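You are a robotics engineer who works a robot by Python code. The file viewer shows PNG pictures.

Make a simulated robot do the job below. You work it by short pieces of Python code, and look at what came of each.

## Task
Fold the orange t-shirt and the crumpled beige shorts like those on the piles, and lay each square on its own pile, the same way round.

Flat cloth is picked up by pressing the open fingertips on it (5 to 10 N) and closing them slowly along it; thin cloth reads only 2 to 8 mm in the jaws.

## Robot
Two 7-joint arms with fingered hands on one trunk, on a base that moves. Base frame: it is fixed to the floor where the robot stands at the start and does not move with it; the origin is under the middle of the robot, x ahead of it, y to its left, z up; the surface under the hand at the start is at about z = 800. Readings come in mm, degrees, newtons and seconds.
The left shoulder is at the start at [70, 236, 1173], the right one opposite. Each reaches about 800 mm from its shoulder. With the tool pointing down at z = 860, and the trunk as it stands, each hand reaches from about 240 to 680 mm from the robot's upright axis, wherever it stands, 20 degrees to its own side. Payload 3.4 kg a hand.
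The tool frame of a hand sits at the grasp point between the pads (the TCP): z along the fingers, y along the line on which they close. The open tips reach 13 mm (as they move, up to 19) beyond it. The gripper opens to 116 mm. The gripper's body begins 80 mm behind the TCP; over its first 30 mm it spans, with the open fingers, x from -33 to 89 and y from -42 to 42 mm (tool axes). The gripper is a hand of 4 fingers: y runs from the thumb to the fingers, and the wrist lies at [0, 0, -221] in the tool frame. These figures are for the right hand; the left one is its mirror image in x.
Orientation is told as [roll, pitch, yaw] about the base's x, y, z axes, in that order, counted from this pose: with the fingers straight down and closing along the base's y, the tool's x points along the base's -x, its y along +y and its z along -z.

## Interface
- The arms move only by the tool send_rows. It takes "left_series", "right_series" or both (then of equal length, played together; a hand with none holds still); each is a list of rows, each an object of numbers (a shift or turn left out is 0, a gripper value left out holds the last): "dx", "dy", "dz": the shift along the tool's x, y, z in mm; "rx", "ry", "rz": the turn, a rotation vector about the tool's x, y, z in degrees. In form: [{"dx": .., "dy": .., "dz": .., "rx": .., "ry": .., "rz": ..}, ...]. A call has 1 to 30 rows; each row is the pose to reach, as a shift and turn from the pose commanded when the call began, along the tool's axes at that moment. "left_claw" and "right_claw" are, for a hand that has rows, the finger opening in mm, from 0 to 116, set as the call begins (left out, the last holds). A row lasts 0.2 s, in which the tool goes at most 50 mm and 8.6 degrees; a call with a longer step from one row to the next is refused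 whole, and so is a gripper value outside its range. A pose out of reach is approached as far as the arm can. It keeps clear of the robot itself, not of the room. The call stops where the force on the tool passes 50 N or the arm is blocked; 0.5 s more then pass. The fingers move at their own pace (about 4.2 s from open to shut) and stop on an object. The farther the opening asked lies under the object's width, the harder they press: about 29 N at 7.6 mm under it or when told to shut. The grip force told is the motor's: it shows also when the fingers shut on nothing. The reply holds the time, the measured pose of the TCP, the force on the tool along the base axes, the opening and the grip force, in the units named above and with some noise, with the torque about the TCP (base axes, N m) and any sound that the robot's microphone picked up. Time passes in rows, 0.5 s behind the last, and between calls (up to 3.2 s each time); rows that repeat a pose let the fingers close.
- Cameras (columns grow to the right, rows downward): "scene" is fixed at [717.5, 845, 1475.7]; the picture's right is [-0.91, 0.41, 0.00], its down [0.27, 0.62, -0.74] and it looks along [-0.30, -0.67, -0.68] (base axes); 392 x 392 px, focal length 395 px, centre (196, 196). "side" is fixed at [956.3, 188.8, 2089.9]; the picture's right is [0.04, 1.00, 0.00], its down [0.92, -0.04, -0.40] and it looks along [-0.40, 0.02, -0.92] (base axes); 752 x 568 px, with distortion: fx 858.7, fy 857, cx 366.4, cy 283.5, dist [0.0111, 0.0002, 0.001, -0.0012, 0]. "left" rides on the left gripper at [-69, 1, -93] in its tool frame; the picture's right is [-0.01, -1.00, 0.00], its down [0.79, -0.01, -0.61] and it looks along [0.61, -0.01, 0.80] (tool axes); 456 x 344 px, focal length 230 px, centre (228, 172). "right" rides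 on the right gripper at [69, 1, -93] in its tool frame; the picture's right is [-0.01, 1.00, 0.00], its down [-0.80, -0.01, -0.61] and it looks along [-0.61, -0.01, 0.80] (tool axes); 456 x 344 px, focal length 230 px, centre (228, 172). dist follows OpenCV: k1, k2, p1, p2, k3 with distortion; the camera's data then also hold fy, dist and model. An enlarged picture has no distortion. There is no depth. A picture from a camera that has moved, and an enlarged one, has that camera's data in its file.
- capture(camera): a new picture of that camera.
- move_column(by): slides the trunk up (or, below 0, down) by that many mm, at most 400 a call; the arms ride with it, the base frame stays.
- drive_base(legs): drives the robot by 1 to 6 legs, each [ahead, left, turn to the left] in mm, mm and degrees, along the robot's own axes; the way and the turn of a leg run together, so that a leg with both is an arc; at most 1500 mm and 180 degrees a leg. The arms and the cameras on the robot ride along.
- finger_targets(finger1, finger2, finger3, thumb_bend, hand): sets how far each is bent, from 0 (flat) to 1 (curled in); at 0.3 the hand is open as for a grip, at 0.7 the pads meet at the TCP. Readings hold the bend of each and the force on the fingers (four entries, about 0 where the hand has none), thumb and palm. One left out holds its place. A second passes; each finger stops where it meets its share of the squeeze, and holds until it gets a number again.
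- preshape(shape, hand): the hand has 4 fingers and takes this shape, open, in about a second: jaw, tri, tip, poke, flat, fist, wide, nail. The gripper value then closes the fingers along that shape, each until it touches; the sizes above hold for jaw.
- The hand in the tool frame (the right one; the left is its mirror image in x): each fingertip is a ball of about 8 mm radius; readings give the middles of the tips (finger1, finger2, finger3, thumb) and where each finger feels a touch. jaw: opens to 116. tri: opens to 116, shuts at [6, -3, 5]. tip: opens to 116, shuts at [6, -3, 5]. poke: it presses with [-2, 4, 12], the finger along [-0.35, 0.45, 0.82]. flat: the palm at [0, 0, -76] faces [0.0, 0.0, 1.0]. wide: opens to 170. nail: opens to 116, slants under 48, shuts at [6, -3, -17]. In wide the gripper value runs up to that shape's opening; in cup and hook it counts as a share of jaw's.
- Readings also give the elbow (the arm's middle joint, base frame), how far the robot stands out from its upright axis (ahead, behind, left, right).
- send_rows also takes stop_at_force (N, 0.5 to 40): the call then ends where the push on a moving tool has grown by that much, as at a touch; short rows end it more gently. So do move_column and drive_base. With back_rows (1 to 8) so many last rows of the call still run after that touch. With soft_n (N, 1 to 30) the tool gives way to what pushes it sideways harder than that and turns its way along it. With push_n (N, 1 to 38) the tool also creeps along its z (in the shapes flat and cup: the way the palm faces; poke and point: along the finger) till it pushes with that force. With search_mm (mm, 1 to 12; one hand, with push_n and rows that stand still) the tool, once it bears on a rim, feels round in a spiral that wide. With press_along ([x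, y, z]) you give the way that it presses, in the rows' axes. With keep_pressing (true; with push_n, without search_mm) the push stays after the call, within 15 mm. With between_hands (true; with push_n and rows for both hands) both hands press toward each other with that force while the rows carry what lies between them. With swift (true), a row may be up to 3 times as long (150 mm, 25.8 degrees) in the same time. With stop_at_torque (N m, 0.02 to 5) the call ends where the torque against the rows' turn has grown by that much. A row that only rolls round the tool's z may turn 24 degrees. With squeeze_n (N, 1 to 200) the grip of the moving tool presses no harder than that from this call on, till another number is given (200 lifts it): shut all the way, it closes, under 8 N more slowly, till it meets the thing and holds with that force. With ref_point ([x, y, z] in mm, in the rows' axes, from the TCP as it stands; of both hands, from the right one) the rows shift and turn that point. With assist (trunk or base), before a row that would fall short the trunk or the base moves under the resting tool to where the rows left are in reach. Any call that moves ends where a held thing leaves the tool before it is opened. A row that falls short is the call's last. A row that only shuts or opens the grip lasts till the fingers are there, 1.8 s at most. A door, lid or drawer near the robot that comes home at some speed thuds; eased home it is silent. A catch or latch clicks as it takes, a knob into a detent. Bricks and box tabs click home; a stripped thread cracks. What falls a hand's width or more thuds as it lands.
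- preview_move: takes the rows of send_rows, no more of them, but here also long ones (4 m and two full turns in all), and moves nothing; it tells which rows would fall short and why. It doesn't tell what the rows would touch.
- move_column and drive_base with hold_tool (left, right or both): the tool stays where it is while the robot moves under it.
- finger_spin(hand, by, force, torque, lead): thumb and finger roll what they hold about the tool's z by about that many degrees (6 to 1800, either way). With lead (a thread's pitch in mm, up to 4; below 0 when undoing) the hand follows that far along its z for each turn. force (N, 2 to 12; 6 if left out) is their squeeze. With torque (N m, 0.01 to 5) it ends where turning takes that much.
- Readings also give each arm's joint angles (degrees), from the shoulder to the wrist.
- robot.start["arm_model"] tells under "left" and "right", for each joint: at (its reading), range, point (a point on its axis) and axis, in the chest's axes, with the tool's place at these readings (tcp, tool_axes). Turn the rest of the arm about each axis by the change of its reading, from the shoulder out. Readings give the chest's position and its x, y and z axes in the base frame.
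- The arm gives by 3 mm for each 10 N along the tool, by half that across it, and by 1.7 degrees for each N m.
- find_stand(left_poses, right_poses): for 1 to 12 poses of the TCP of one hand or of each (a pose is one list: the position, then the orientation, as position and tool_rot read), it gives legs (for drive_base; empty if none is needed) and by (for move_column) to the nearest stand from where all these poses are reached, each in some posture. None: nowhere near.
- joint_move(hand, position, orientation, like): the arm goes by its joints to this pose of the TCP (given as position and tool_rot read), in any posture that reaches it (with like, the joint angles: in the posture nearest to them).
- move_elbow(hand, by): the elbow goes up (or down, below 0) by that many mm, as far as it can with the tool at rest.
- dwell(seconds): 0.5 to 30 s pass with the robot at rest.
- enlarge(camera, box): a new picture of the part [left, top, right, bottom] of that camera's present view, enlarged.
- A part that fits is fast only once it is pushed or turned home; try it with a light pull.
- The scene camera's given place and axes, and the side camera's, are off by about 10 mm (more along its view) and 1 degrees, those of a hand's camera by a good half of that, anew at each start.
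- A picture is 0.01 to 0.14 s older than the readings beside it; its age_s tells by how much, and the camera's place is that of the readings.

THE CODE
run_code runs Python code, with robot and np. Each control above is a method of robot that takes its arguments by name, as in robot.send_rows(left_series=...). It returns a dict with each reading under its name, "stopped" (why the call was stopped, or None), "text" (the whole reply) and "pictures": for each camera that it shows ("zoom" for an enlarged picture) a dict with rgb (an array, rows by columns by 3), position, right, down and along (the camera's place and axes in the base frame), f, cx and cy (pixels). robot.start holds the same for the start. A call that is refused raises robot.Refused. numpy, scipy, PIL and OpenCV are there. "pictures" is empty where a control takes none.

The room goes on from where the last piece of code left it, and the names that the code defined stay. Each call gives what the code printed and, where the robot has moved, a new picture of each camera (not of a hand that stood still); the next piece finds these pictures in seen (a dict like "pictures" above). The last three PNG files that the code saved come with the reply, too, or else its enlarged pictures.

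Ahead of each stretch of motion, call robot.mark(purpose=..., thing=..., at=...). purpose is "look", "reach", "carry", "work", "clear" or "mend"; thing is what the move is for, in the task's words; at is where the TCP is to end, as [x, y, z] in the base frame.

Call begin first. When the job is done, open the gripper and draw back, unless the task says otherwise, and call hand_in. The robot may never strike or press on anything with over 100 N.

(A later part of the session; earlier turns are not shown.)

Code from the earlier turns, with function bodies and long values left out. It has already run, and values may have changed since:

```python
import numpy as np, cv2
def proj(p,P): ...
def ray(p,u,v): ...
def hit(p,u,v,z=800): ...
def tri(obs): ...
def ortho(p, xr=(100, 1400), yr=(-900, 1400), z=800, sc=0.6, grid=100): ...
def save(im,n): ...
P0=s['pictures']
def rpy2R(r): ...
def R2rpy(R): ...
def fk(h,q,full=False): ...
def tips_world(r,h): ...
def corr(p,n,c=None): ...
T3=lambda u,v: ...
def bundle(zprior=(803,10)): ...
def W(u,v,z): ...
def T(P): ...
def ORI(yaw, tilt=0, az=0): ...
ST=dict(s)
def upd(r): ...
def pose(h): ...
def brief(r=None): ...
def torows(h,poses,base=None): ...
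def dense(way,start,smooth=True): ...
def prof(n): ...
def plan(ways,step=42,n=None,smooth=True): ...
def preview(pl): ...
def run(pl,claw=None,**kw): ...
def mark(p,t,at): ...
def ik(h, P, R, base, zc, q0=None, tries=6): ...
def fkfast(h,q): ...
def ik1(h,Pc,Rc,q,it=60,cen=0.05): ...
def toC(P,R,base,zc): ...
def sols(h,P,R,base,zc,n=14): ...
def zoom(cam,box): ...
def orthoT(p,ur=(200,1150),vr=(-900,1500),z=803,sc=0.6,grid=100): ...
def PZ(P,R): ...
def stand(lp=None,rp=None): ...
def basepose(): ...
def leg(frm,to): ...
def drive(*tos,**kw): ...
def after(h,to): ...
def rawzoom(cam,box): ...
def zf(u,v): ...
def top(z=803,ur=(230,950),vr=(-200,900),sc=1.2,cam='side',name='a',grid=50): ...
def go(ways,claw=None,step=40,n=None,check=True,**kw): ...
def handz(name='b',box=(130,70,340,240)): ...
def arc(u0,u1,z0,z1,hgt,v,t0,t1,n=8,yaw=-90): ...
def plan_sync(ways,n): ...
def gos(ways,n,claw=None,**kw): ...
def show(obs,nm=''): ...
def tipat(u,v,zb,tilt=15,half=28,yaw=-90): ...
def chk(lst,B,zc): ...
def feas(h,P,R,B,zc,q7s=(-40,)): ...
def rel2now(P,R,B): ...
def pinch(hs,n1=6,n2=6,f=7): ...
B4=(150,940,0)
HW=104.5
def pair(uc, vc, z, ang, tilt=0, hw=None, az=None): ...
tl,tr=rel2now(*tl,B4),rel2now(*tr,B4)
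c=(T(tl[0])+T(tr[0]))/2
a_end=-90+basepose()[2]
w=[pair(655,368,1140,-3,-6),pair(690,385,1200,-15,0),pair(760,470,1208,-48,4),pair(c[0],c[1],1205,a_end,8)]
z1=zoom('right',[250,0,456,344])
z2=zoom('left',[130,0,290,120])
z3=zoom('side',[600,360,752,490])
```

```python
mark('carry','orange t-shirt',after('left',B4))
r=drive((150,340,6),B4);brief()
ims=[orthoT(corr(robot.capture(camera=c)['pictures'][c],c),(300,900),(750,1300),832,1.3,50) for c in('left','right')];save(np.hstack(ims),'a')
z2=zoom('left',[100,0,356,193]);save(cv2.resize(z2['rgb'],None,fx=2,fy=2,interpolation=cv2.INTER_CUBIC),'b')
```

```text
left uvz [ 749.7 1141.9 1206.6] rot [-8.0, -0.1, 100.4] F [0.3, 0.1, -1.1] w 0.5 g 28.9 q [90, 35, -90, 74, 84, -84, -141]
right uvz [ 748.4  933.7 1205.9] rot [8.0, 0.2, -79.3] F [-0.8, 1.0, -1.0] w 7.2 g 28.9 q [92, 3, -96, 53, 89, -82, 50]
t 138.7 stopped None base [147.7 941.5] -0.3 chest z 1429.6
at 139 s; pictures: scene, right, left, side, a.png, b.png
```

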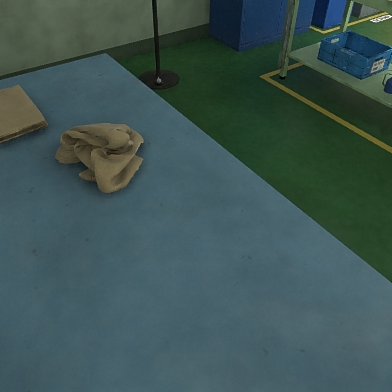

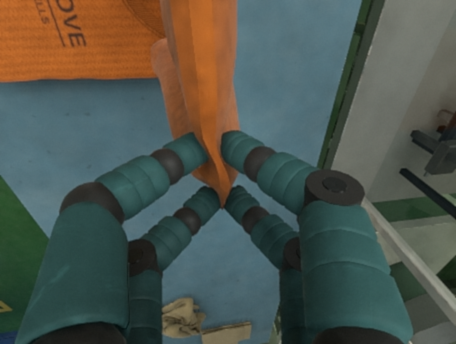

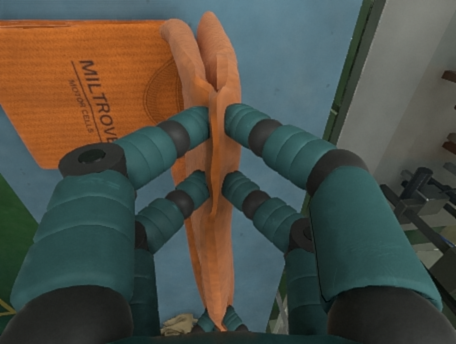

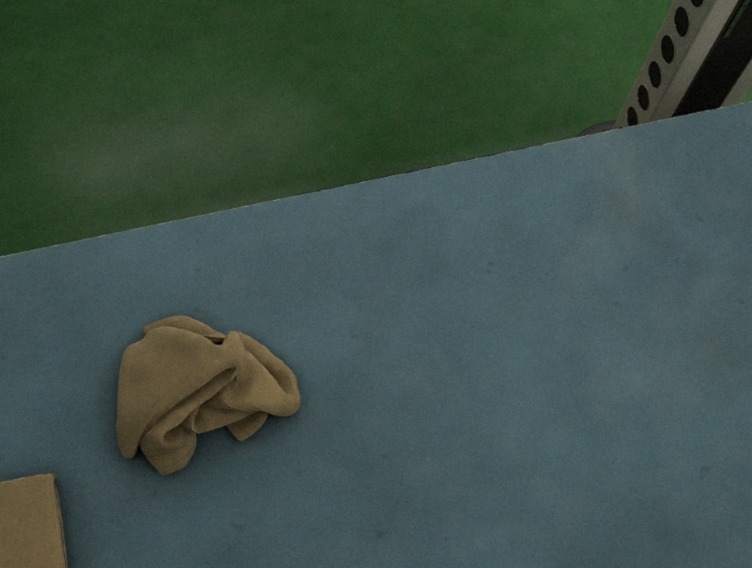

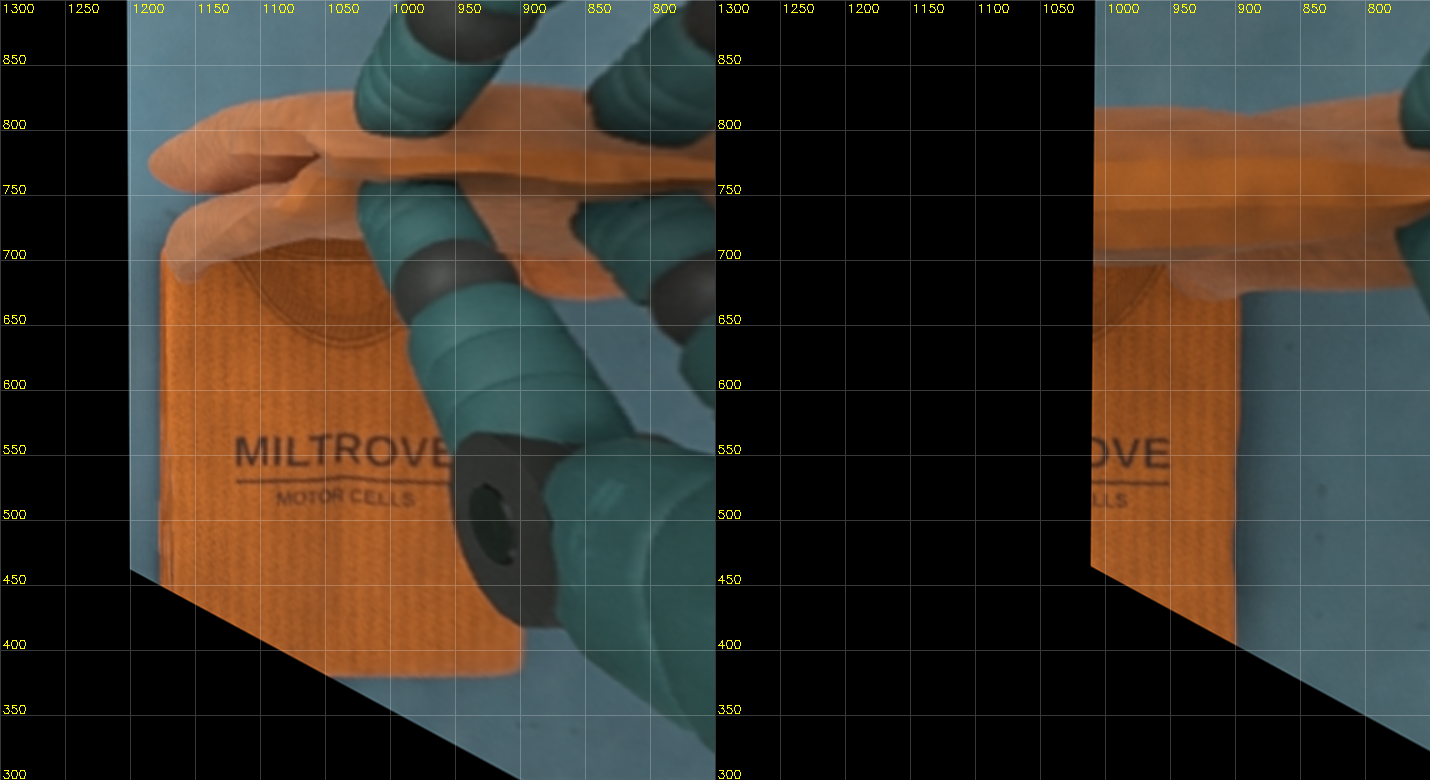

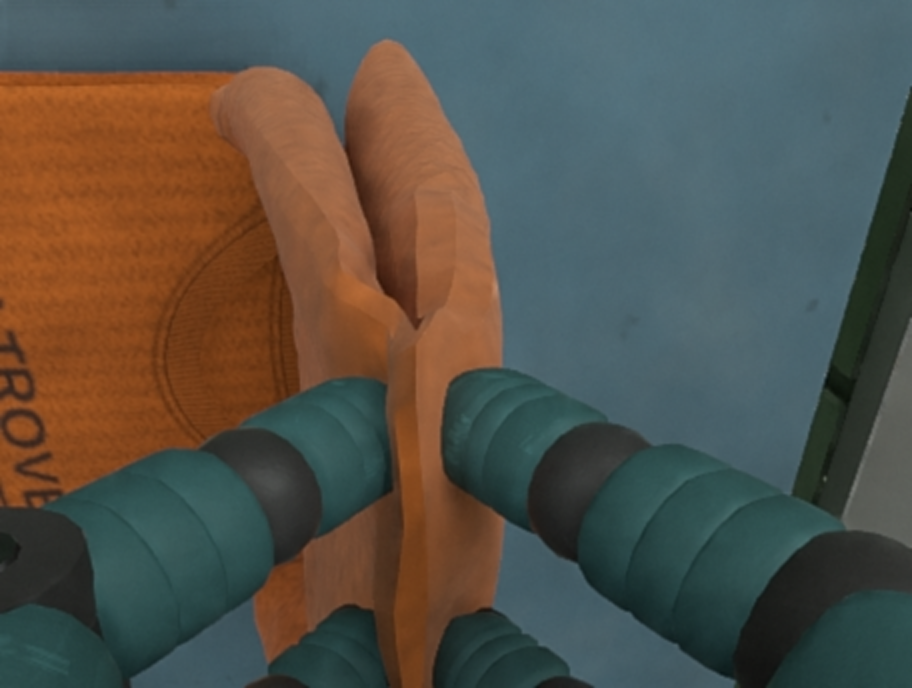

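```python
VC=1031;HW=104.3
w=[pair(785,VC,1203,-90,20),pair(735,VC,1120,-90,20),pair(600,VC,1005,-90,24),pair(470,VC,898,-90,34),pair(425,VC,870,-90,38)]
mark('carry','orange t-shirt',w[-1][0][0])
r=go({'left':[x[0] for x in w],'right':[x[1] for x in w]},step=20)
ims=[orthoT(corr(robot.capture(camera=c)['pictures'][c],c),(300,900),(750,1300),845,1.3,50) for c in('left','right')];save(np.hstack(ims),'a')
```

```text
left uvz [ 424.9 1136.9  869.3] rot [-37.8, 0.1, 100.8] F [1.3, 0.2, 0.1] w 0.6 g 28.7 q [32, 47, -116, 106, -27, -67, -59]
right uvz [425.1 927.8 869.6] rot [37.7, -0.1, -79.3] F [0.3, 1.0, 0.9] w 7.4 g 29.5 q [40, 8, -126, 90, -3, -82, 126]
t 146.1 stopped None base [147.6 941.6] -0.3 chest z 1428.8
at 146 s; pictures: scene, right, left, side, a.png
```

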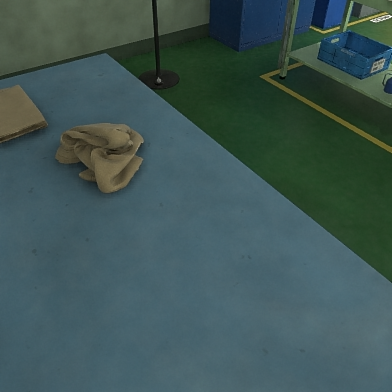

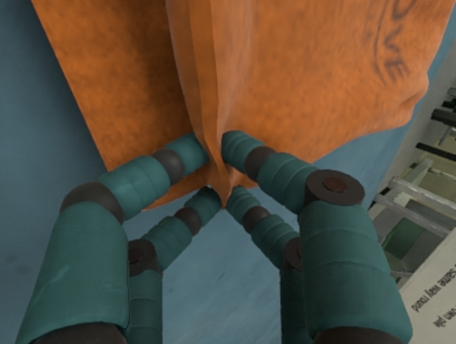

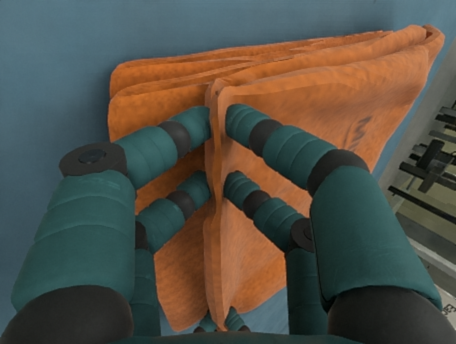

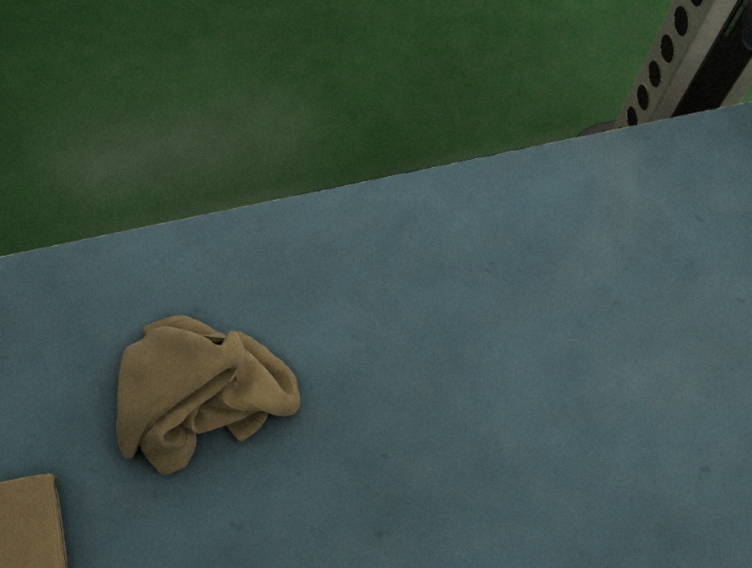

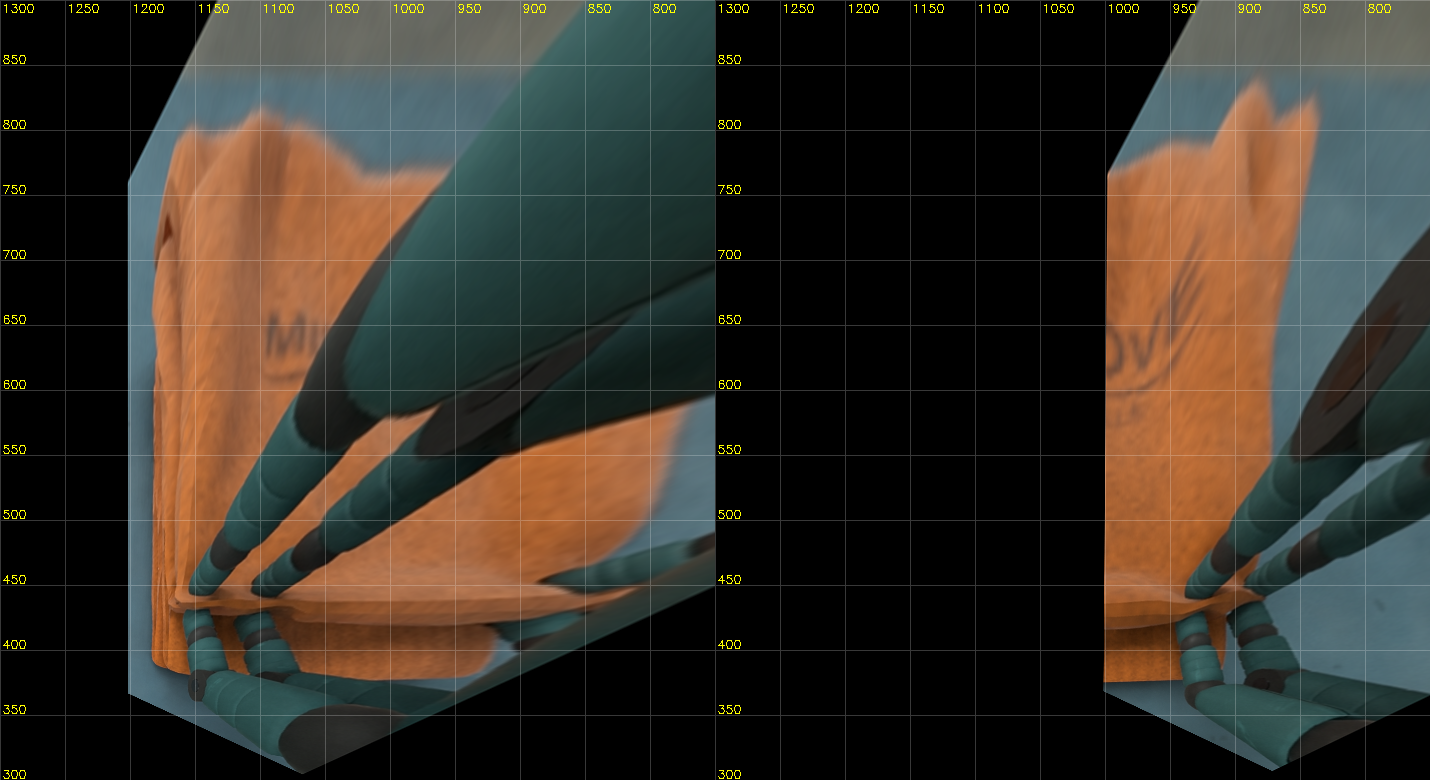

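```python
VC=1034
w=[pair(397,VC,855,-90,42)]
mark('carry','orange t-shirt',w[-1][0][0])
r=go({'left':[x[0] for x in w],'right':[x[1] for x in w]},n=4)
if r:
    mark('clear','orange t-shirt',W(420,VC+104,1060))
    w=[pair(397,VC,856,-90,42),pair(396,VC,857,-90,42),pair(392,VC,858,-90,42),pair(372,VC,866,-90,42),pair(352,VC,890,-90,42)]
    r=gos({'left':[x[0] for x in w],'right':[x[1] for x in w]},11,claw={'left':45,'right':45})
    r=go({'left':[(W(420,1138,1000),ORI(-240,20,0)),(W(470,1080,1120),ORI(-180,8,0))],'right':[(W(420,900,1000),ORI(-70,20,0)),(W(470,760,1120),ORI(-20,8,0))]},claw={'left':100,'right':100})
    ims=[orthoT(corr(robot.capture(camera=c)['pictures'][c],c),(300,850),(800,1280),850,1.5,50) for c in('left','right')];save(np.hstack(ims),'a')
```

```text
left uvz [ 397.8 1137.7  857.6] rot [-42.5, 0.1, 100.5] F [2.5, 1.2, 11.3] w 0.6 g 28.7 q [26, 44, -118, 101, -37, -71, -53]
right uvz [397.7 929.4 856.6] rot [42.6, 0.3, -79.4] F [1.2, 0.5, 7.1] w 7.6 g 28.5 q [32, 7, -127, 84, -12, -85, 129]
t 147.6 stopped None base [147.7 941.6] -0.3 chest z 1429.6
left uvz [ 351.6 1139.1  887.7] rot [-41.7, -0.3, 100.7] F [0.8, 0.9, -0.7] w 45.7 g 0.0 q [23, 48, -120, 110, -40, -78, -55]
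right uvz [352.3 930.6 887.9] rot [41.8, -0.1, -79.0] F [-0.6, 0.3, -0.2] w 45.2 g 0.1 q [28, 9, -125, 93, -16, -94, 125]
t 151.9 stopped None base [147.7 941.6] -0.3 chest z 1430.0
left uvz [ 470.6 1079.9 1120.5] rot [0.1, 8.0, -169.2] F [0.1, 0.8, -0.7] w 99.4 g 0.1 q [51, 52, -74, 140, 55, -96, -8]
right uvz [ 469.6  759.4 1119.6] rot [2.7, -7.5, -9.7] F [-0.5, 0.3, -0.2] w 100.1 g 0.0 q [85, 64, -107, 143, 63, -78, 13]
t 155.5 stopped None base [147.6 941.6] -0.3 chest z 1429.7
at 155 s; pictures: scene, right, left, side, a.png
```

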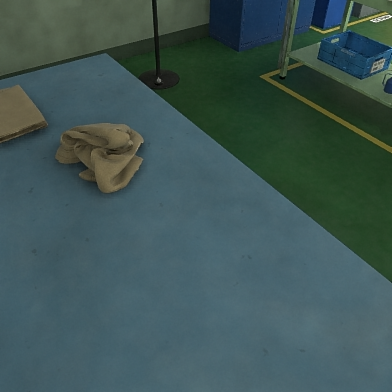

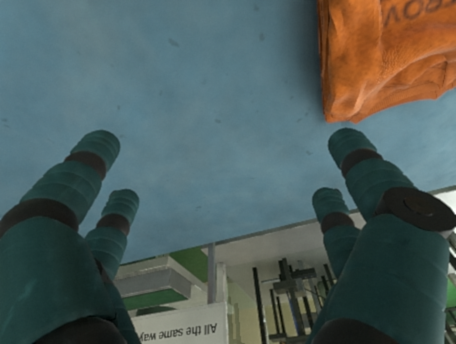

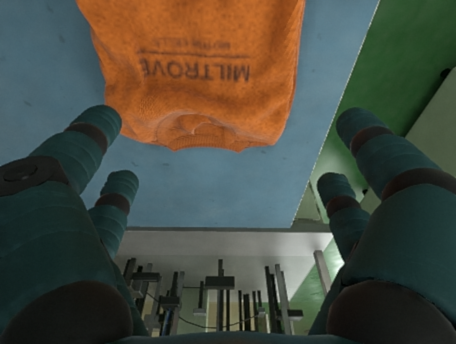

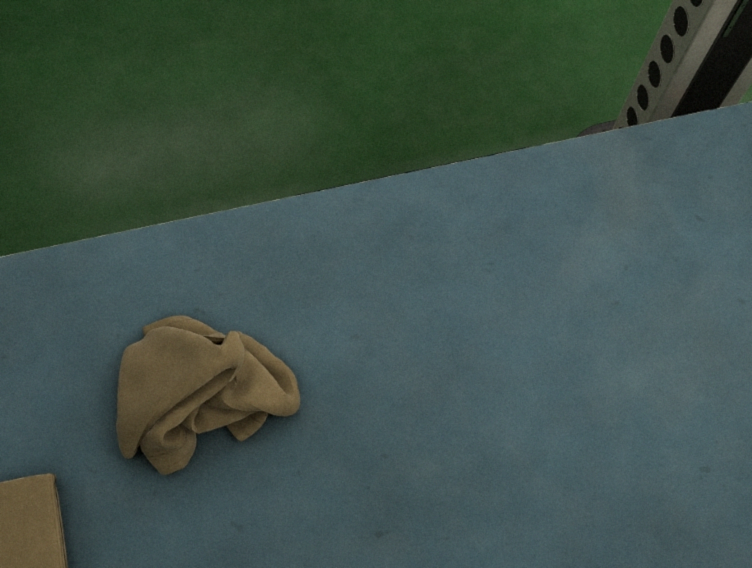

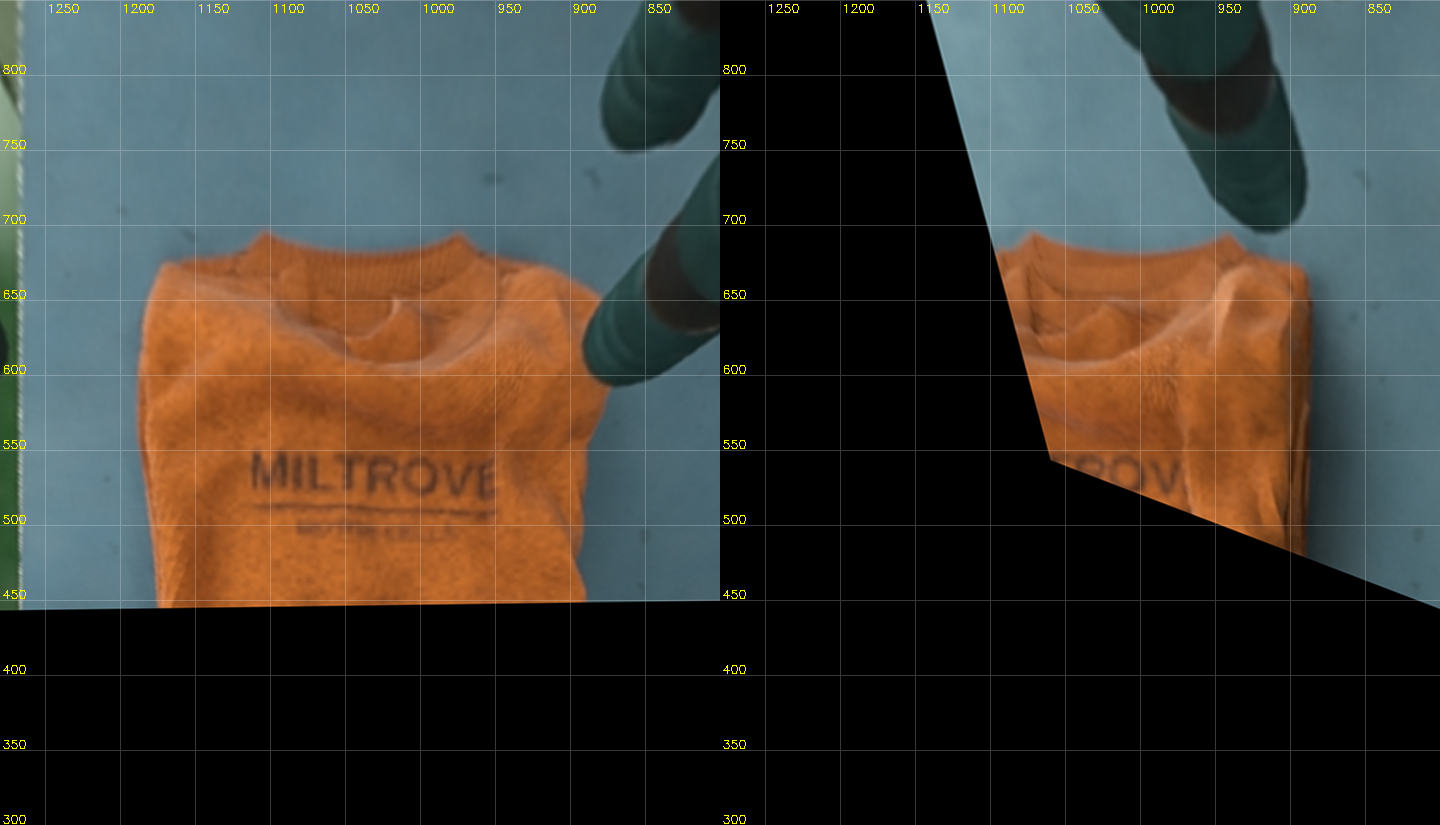

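```python
Ls=corr(seen['left'],'left');Rs_=corr(seen['right'],'right')
z1=zoom('left',[100,60,310,165]);z2=zoom('right',[310,0,456,130]);z3=zoom('left',[130,90,250,165])
rot=lambda im,f:np.ascontiguousarray(cv2.resize(im,None,fx=f,fy=f,interpolation=cv2.INTER_CUBIC)[::-1,::-1])
save(rot(z1['rgb'],3),'a');save(rot(z2['rgb'],3),'b');save(rot(z3['rgb'],3),'c')
```

```text
at 155 s; pictures: a.png, b.png, c.png
```

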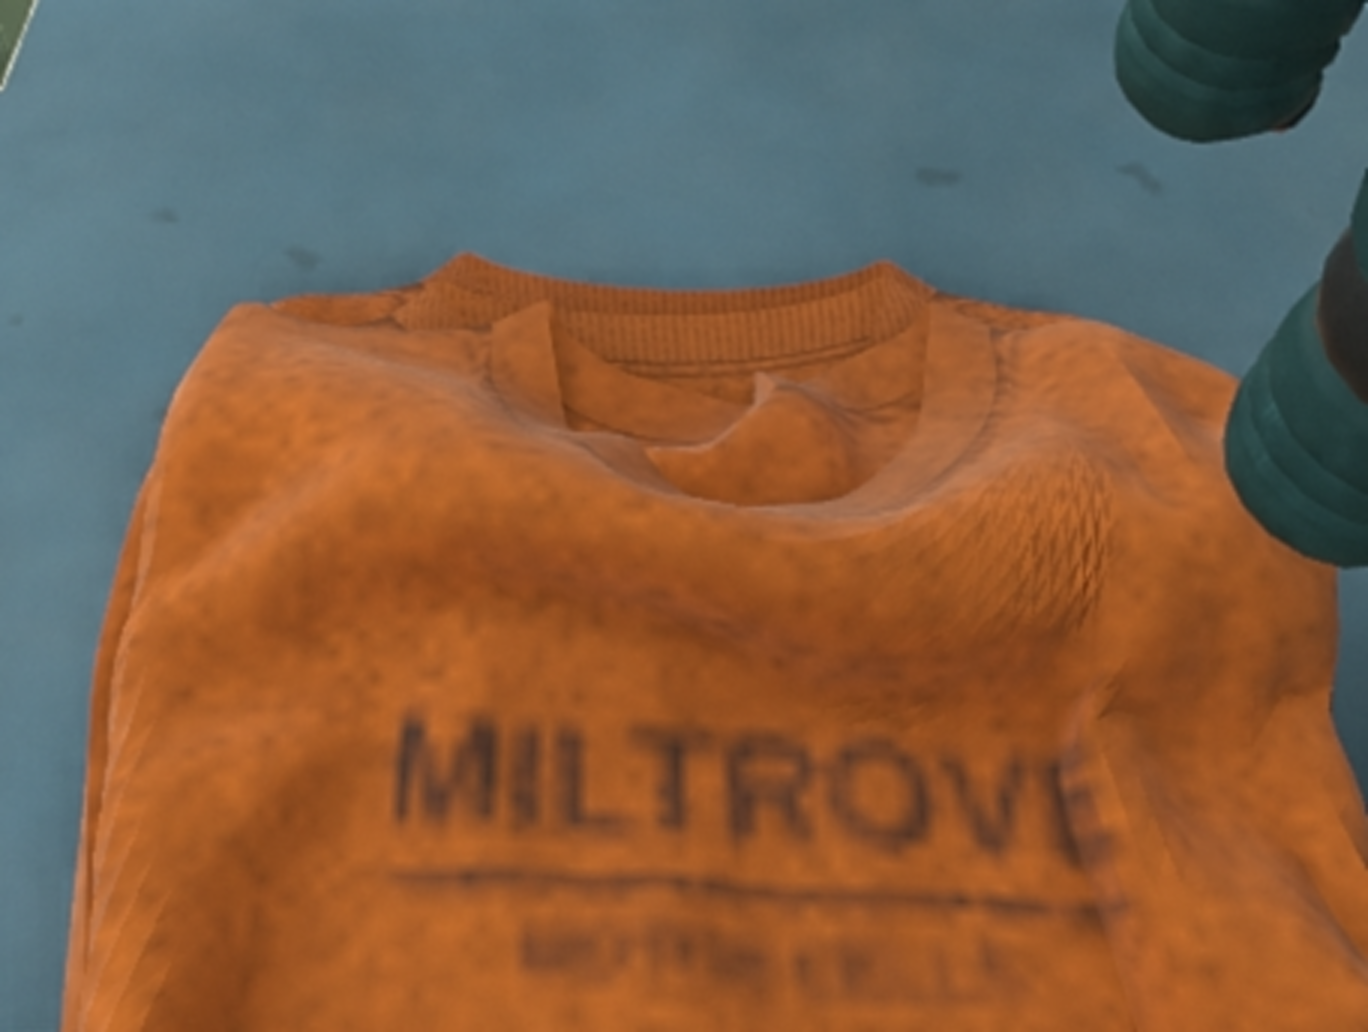

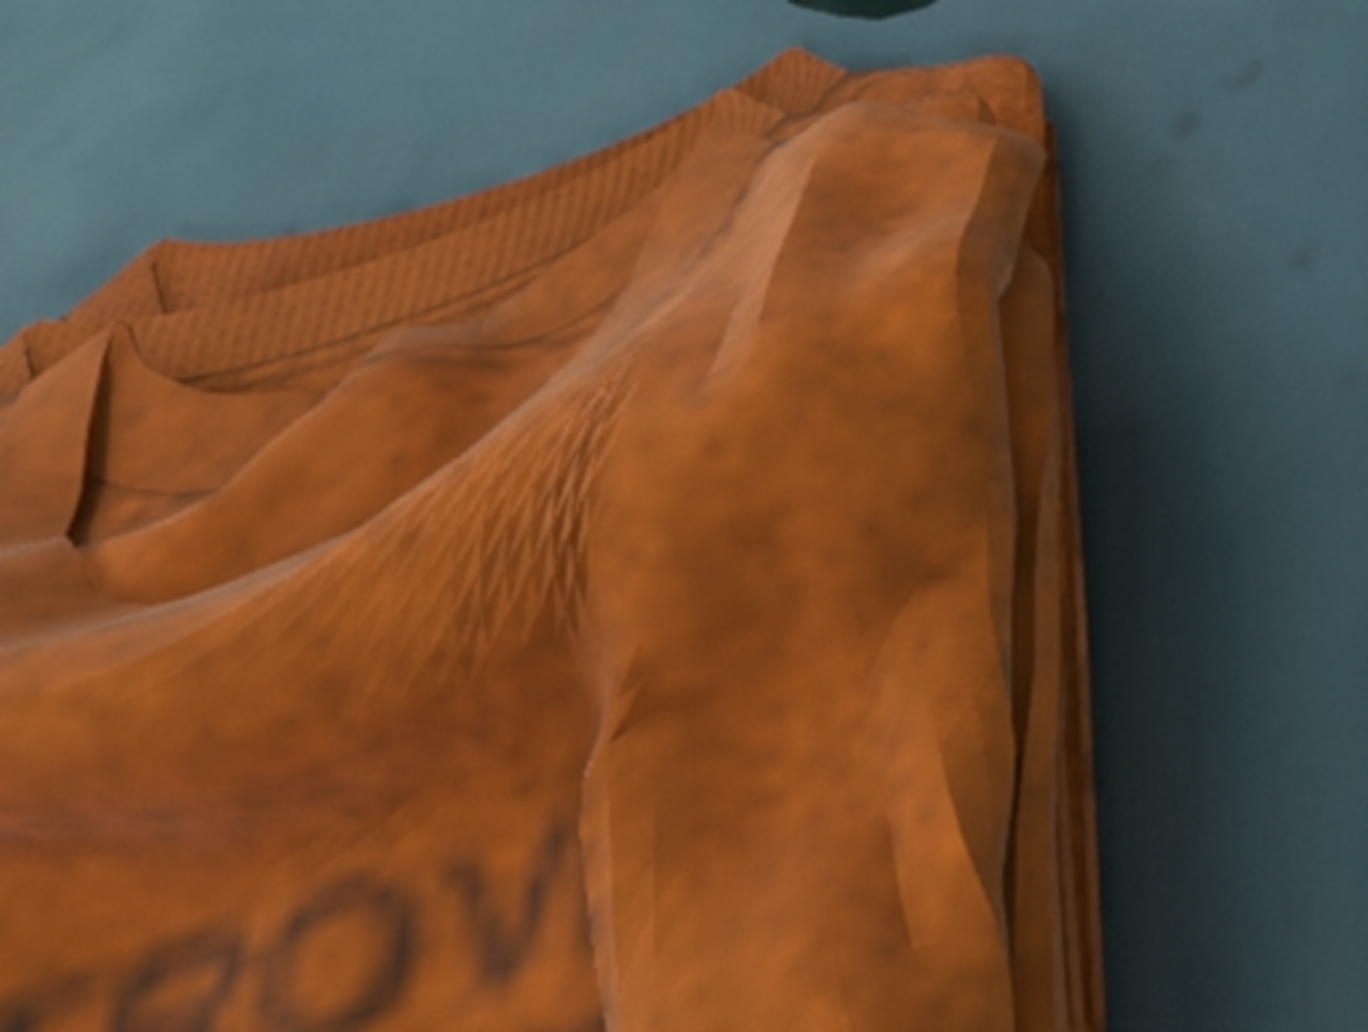

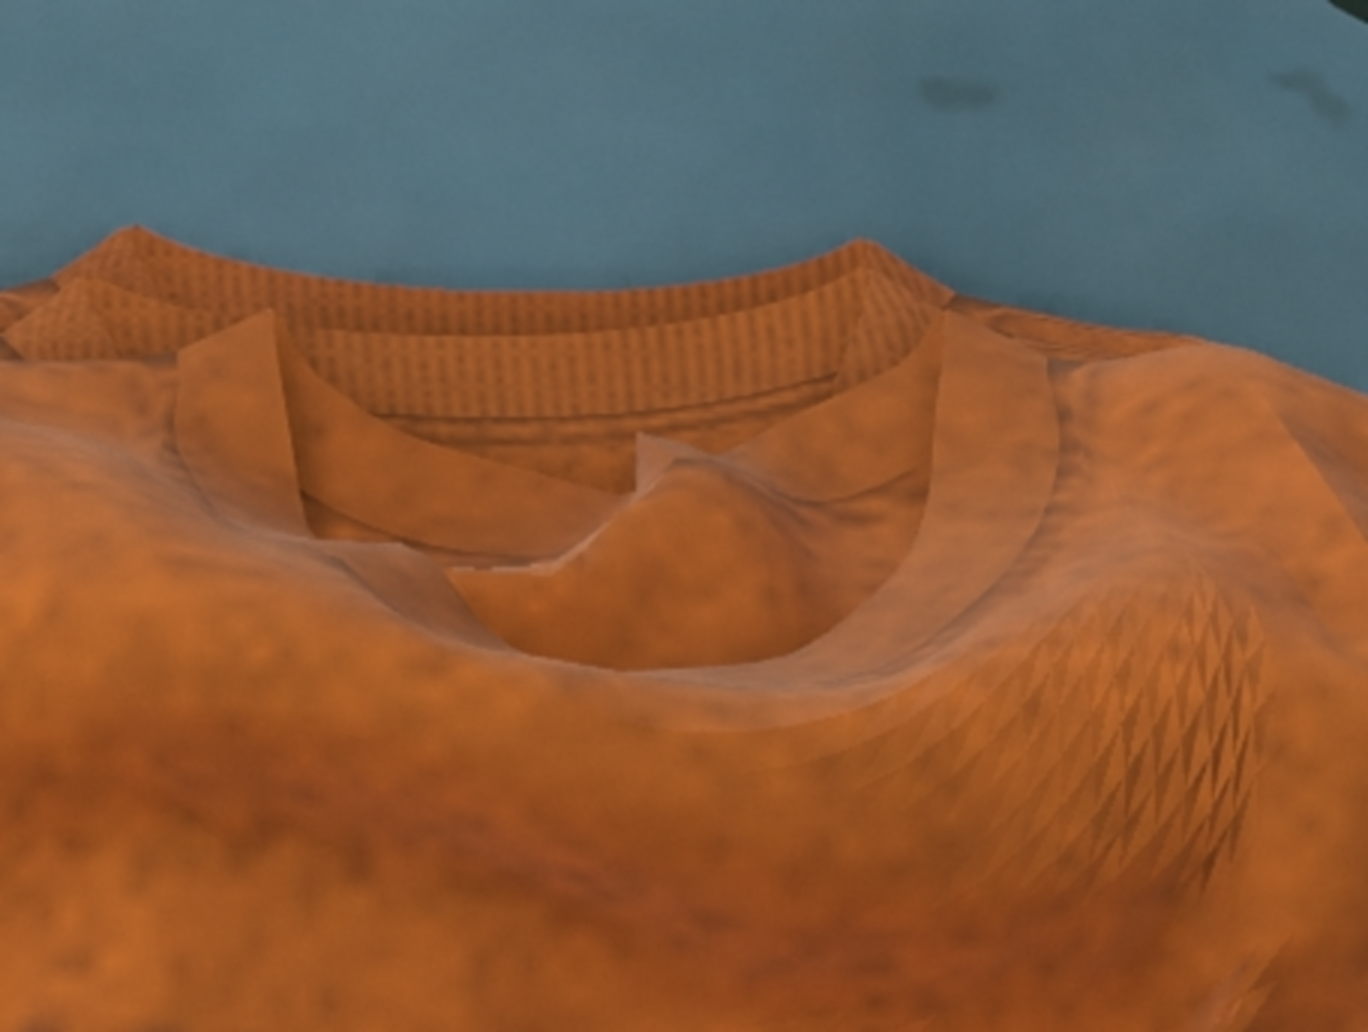

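```python
ur_=lambda u,v,f=3:(456-u/f,344-v/f)
show([(z3,*ur_(272,312)),(z2,*ur_(114,324))],'my collar tip L')
show([(z3,*ur_(945,312)),(z2,*ur_(722,128))],'my collar tip R')
show([(z3,*ur_(135,226)),(z2,*ur_(163,240))],'bottom pile tip L')
show([(z3,*ur_(866,270)),(z2,*ur_(730,90))],'top pile tip R')
show([(z1,*ur_(885,795)),(z2,*ur_(335,940))],'logo O')
show([(z1,*ur_(985,845)),(z2,*ur_(500,975))],'logo V')
show([(z3,*ur_(640,433)),(z2,*ur_(385,335))],'neck peak')
show([(z3,*ur_(1200,575)),(z2,*ur_(635,365))],'ridge')
show([(z1,*ur_(1098,718)),(z2,*ur_(610,738))],'wrinkle')
show([(z1,*ur_(1115,358)),(z2,*ur_(815,145))],'shoulder R')
```

```text
my collar tip L [ 679.8 1078.   846.3] [0.1, 0.1]
my collar tip R [685.  959.6 841.4] [0.3, 0.3]
bottom pile tip L [ 733.3 1105.3  806.5] [0.1, 0.1]
top pile tip R [709.8 966.7 823.7] [0.1, 0.1]
logo O [ 529.5 1001.2  862.2] [2.3, 2.3]
logo V [519.3 979.4 855.6] [0.3, 0.3]
neck peak [ 649.9 1017.7  853. ] [0.1, 0.1]
ridge [598.5 948.5 890.4] [0.2, 0.2]
wrinkle [539.9 954.6 876.2] [0.9, 0.9]
shoulder R [641.7 923.9 875.7] [2.4, 2.4]
at 155 s; pictures: none, as the robot has not moved
```

```python
mark('look','orange t-shirt',W(560,770,900))
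r=go({'left':[(W(490,1040,1160),ORI(-180,-16,0))],'right':[(W(540,740,1000),ORI(40,15,90)),(W(560,770,895),ORI(90,32,90))]},claw={'left':116,'right':116})
if r:
    Lp=corr(robot.capture(camera='left')['pictures']['left'],'left');Rp=corr(robot.capture(camera='right')['pictures']['right'],'right')
    save(orthoT(Lp,(300,800),(830,1250),850,2,50),'a')
    z2=zoom('right',[90,30,366,238]);save(rot(z2['rgb'],3),'b')
```

```text
left uvz [ 489.9 1040.6 1159.5] rot [0.2, -16.0, -169.4] F [-0.3, -0.2, -0.6] w 115.1 g 0.2 q [64, 38, -74, 115, 88, -103, -14]
right uvz [559.9 770.3 896.6] rot [0.0, -31.8, 100.6] F [1.3, 0.4, 0.0] w 115.7 g 0.0 q [50, 47, -98, 78, 110, -34, -171]
t 160.2 stopped None base [147.6 941.6] -0.3 chest z 1429.6
at 160 s; pictures: scene, right, left, side, a.png, b.png
```

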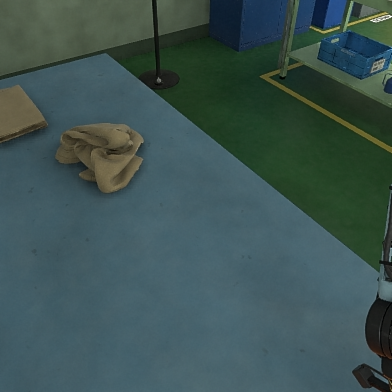

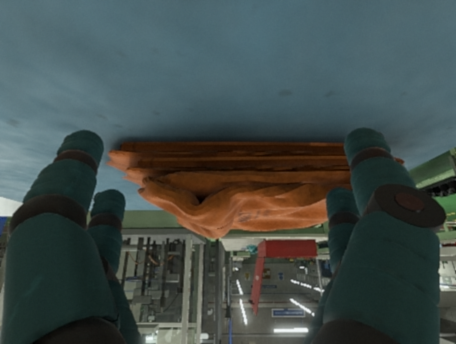

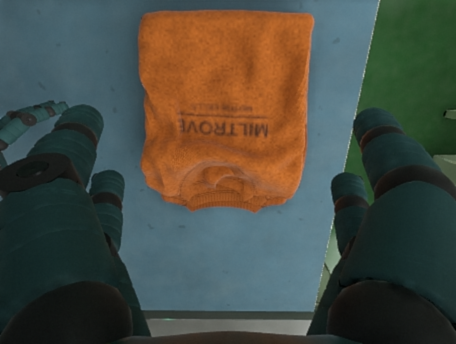

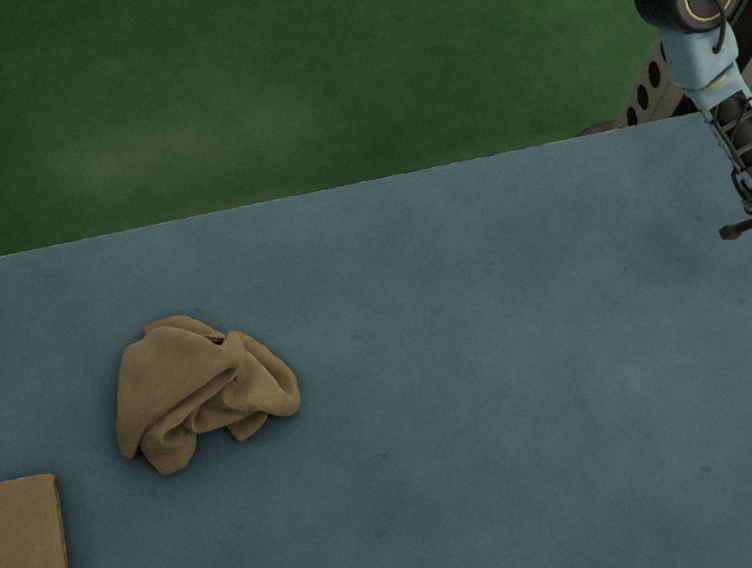

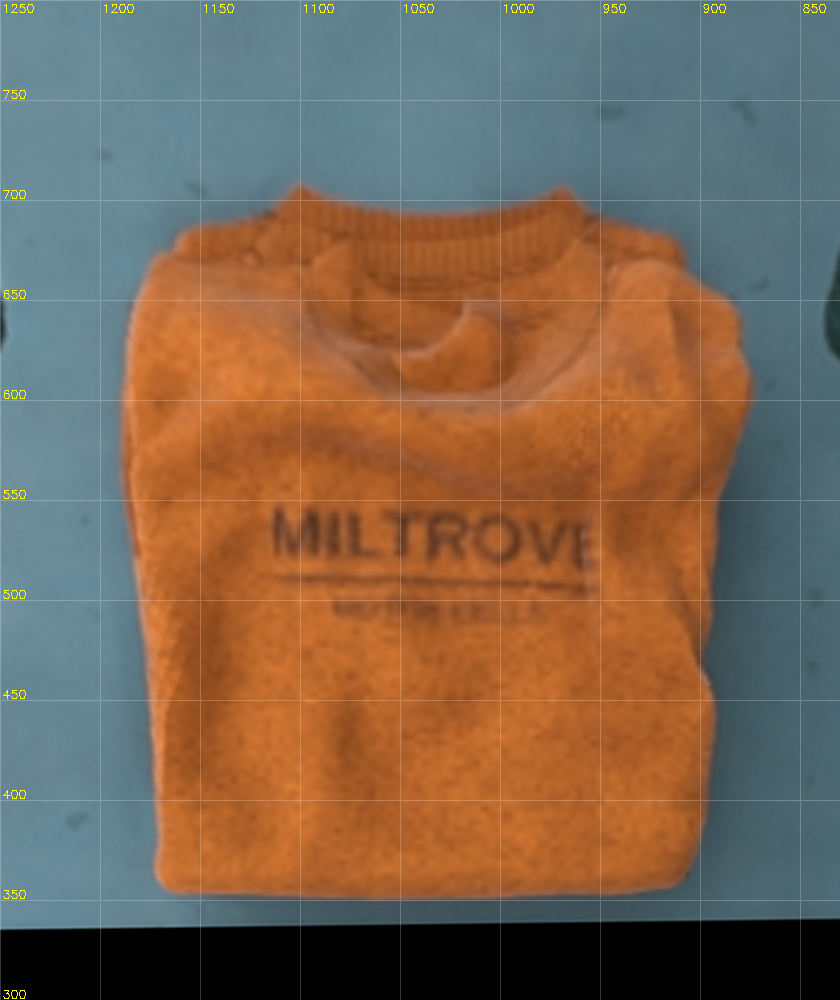

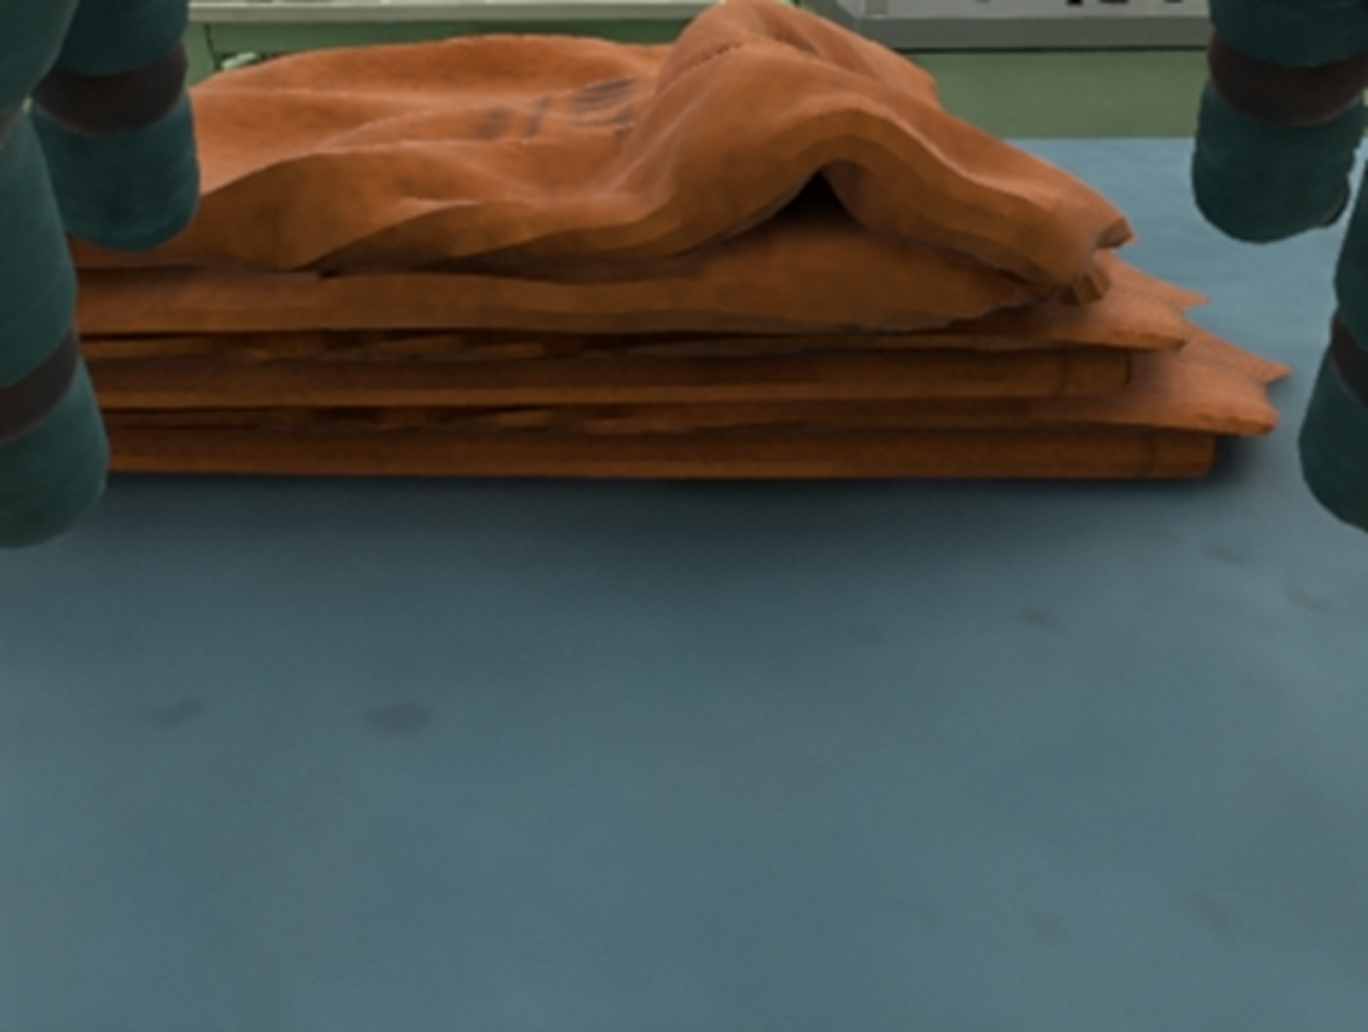

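```python
mark('mend','orange t-shirt',W(660,1108,851))
r=go({'left':[(W(620,1115,960),ORI(-255,0,0)),(W(659,1110,880),ORI(-270))],'right':[(W(600,850,950),ORI(80,15,90)),(W(655,935,930),ORI(85,3,90)),(W(660,945,885),ORI(88))]},claw={'left':10,'right':10},step=30)
if r:
    r=go({'left':[(W(659,1110,853),ORI(-270))],'right':[(W(660,945,853),ORI(88))]},n=4,stop_at_force=3)
    handz(box=(60,0,400,260))
```

```text
NOT RUN: right hand would fall short: row 18, 19 (row 18: the arm is stretched; short by 14.0 mm and 1.0 degrees; the last pose is in reach with the trunk moved by -150.0 mm; with assist the robot looks for a place from which the rows are in reach)
at 160 s; pictures: scene, side
```

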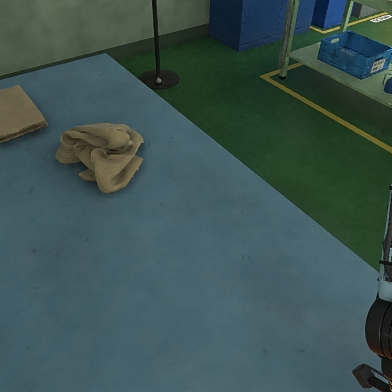

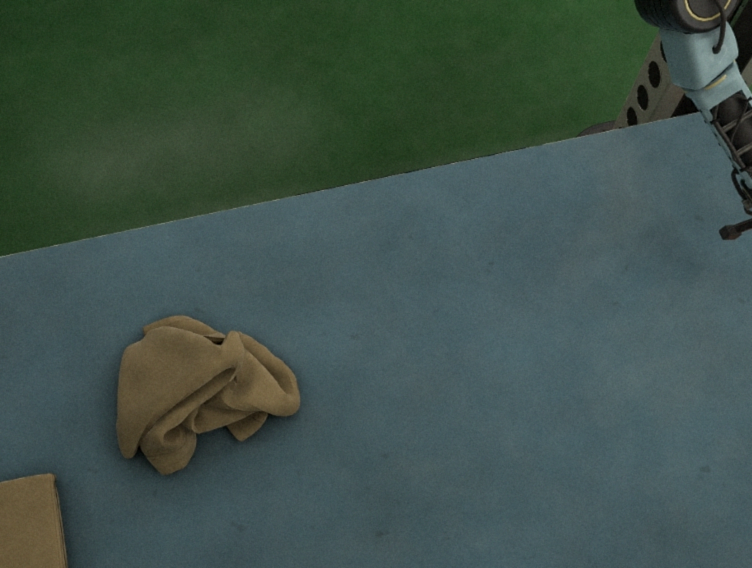

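```python
r=go({'left':[(W(659,1110,1045),ORI(-270))],'right':[(W(600,850,1000),ORI(85,15,90)),(W(660,945,1045),ORI(88))]},claw={'left':10,'right':10},step=35)
if r:
    r=upd(robot.move_column(by=-160));brief()
    r=go({'left':[(W(659,1110,853),ORI(-270))],'right':[(W(660,945,853),ORI(88))]},n=4,stop_at_force=3)
    handz(box=(60,0,400,260))
```

```text
left uvz [ 659.  1110.8 1045.3] rot [-0.1, -0.1, 100.9] F [-0.2, 0.2, -0.1] w 8.5 g 0.1 q [65, 36, -83, 84, 70, -80, -131]
right uvz [ 659.8  944.7 1044. ] rot [0.1, -0.1, 98.9] F [-0.1, 0.1, 0.0] w 10.0 g 0.1 q [79, 5, -106, 63, 88, -70, -118]
t 164.8 stopped None base [147.6 941.6] -0.3 chest z 1428.9
left uvz [ 658.4 1110.3  886.1] rot [-0.2, -0.1, 100.9] F [-0.1, 0.0, -0.5] w 8.5 g 0.0 q [66, 36, -84, 84, 71, -79, -131]
right uvz [659.3 944.3 885.5] rot [0.1, -0.1, 98.9] F [-0.2, 0.6, 0.3] w 10.0 g 0.0 q [80, 5, -106, 63, 88, -70, -118]
t 167.5 stopped None base [147.6 941.6] -0.3 chest z 1270.1
STOPPED stopped in row 4 (right hand): the force on the tool changed by as much as was asked; the commanded pose now lies on the row's line, as far along as the tool got
left uvz [ 659.6 1110.3  857.9] rot [0.2, -0.1, 100.7] F [0.3, -0.4, 0.9] w 8.6 g 0.0 q [63, 34, -85, 80, 70, -76, -133]
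right uvz [660.7 945.3 858.4] rot [0.2, 0.0, 98.9] F [-0.6, 0.3, 1.3] w 9.8 g 0.1 q [76, 2, -106, 58, 87, -68, -120]
t 169.6 stopped stopped in row 4 (right hand): the force on the tool changed by as much as was asked; the commanded pose now lies on the row's line, as far along as the tool got base [147.6 941.6] -0.3 chest z 1270.1
at 170 s; pictures: scene, right, left, side, b.png
```

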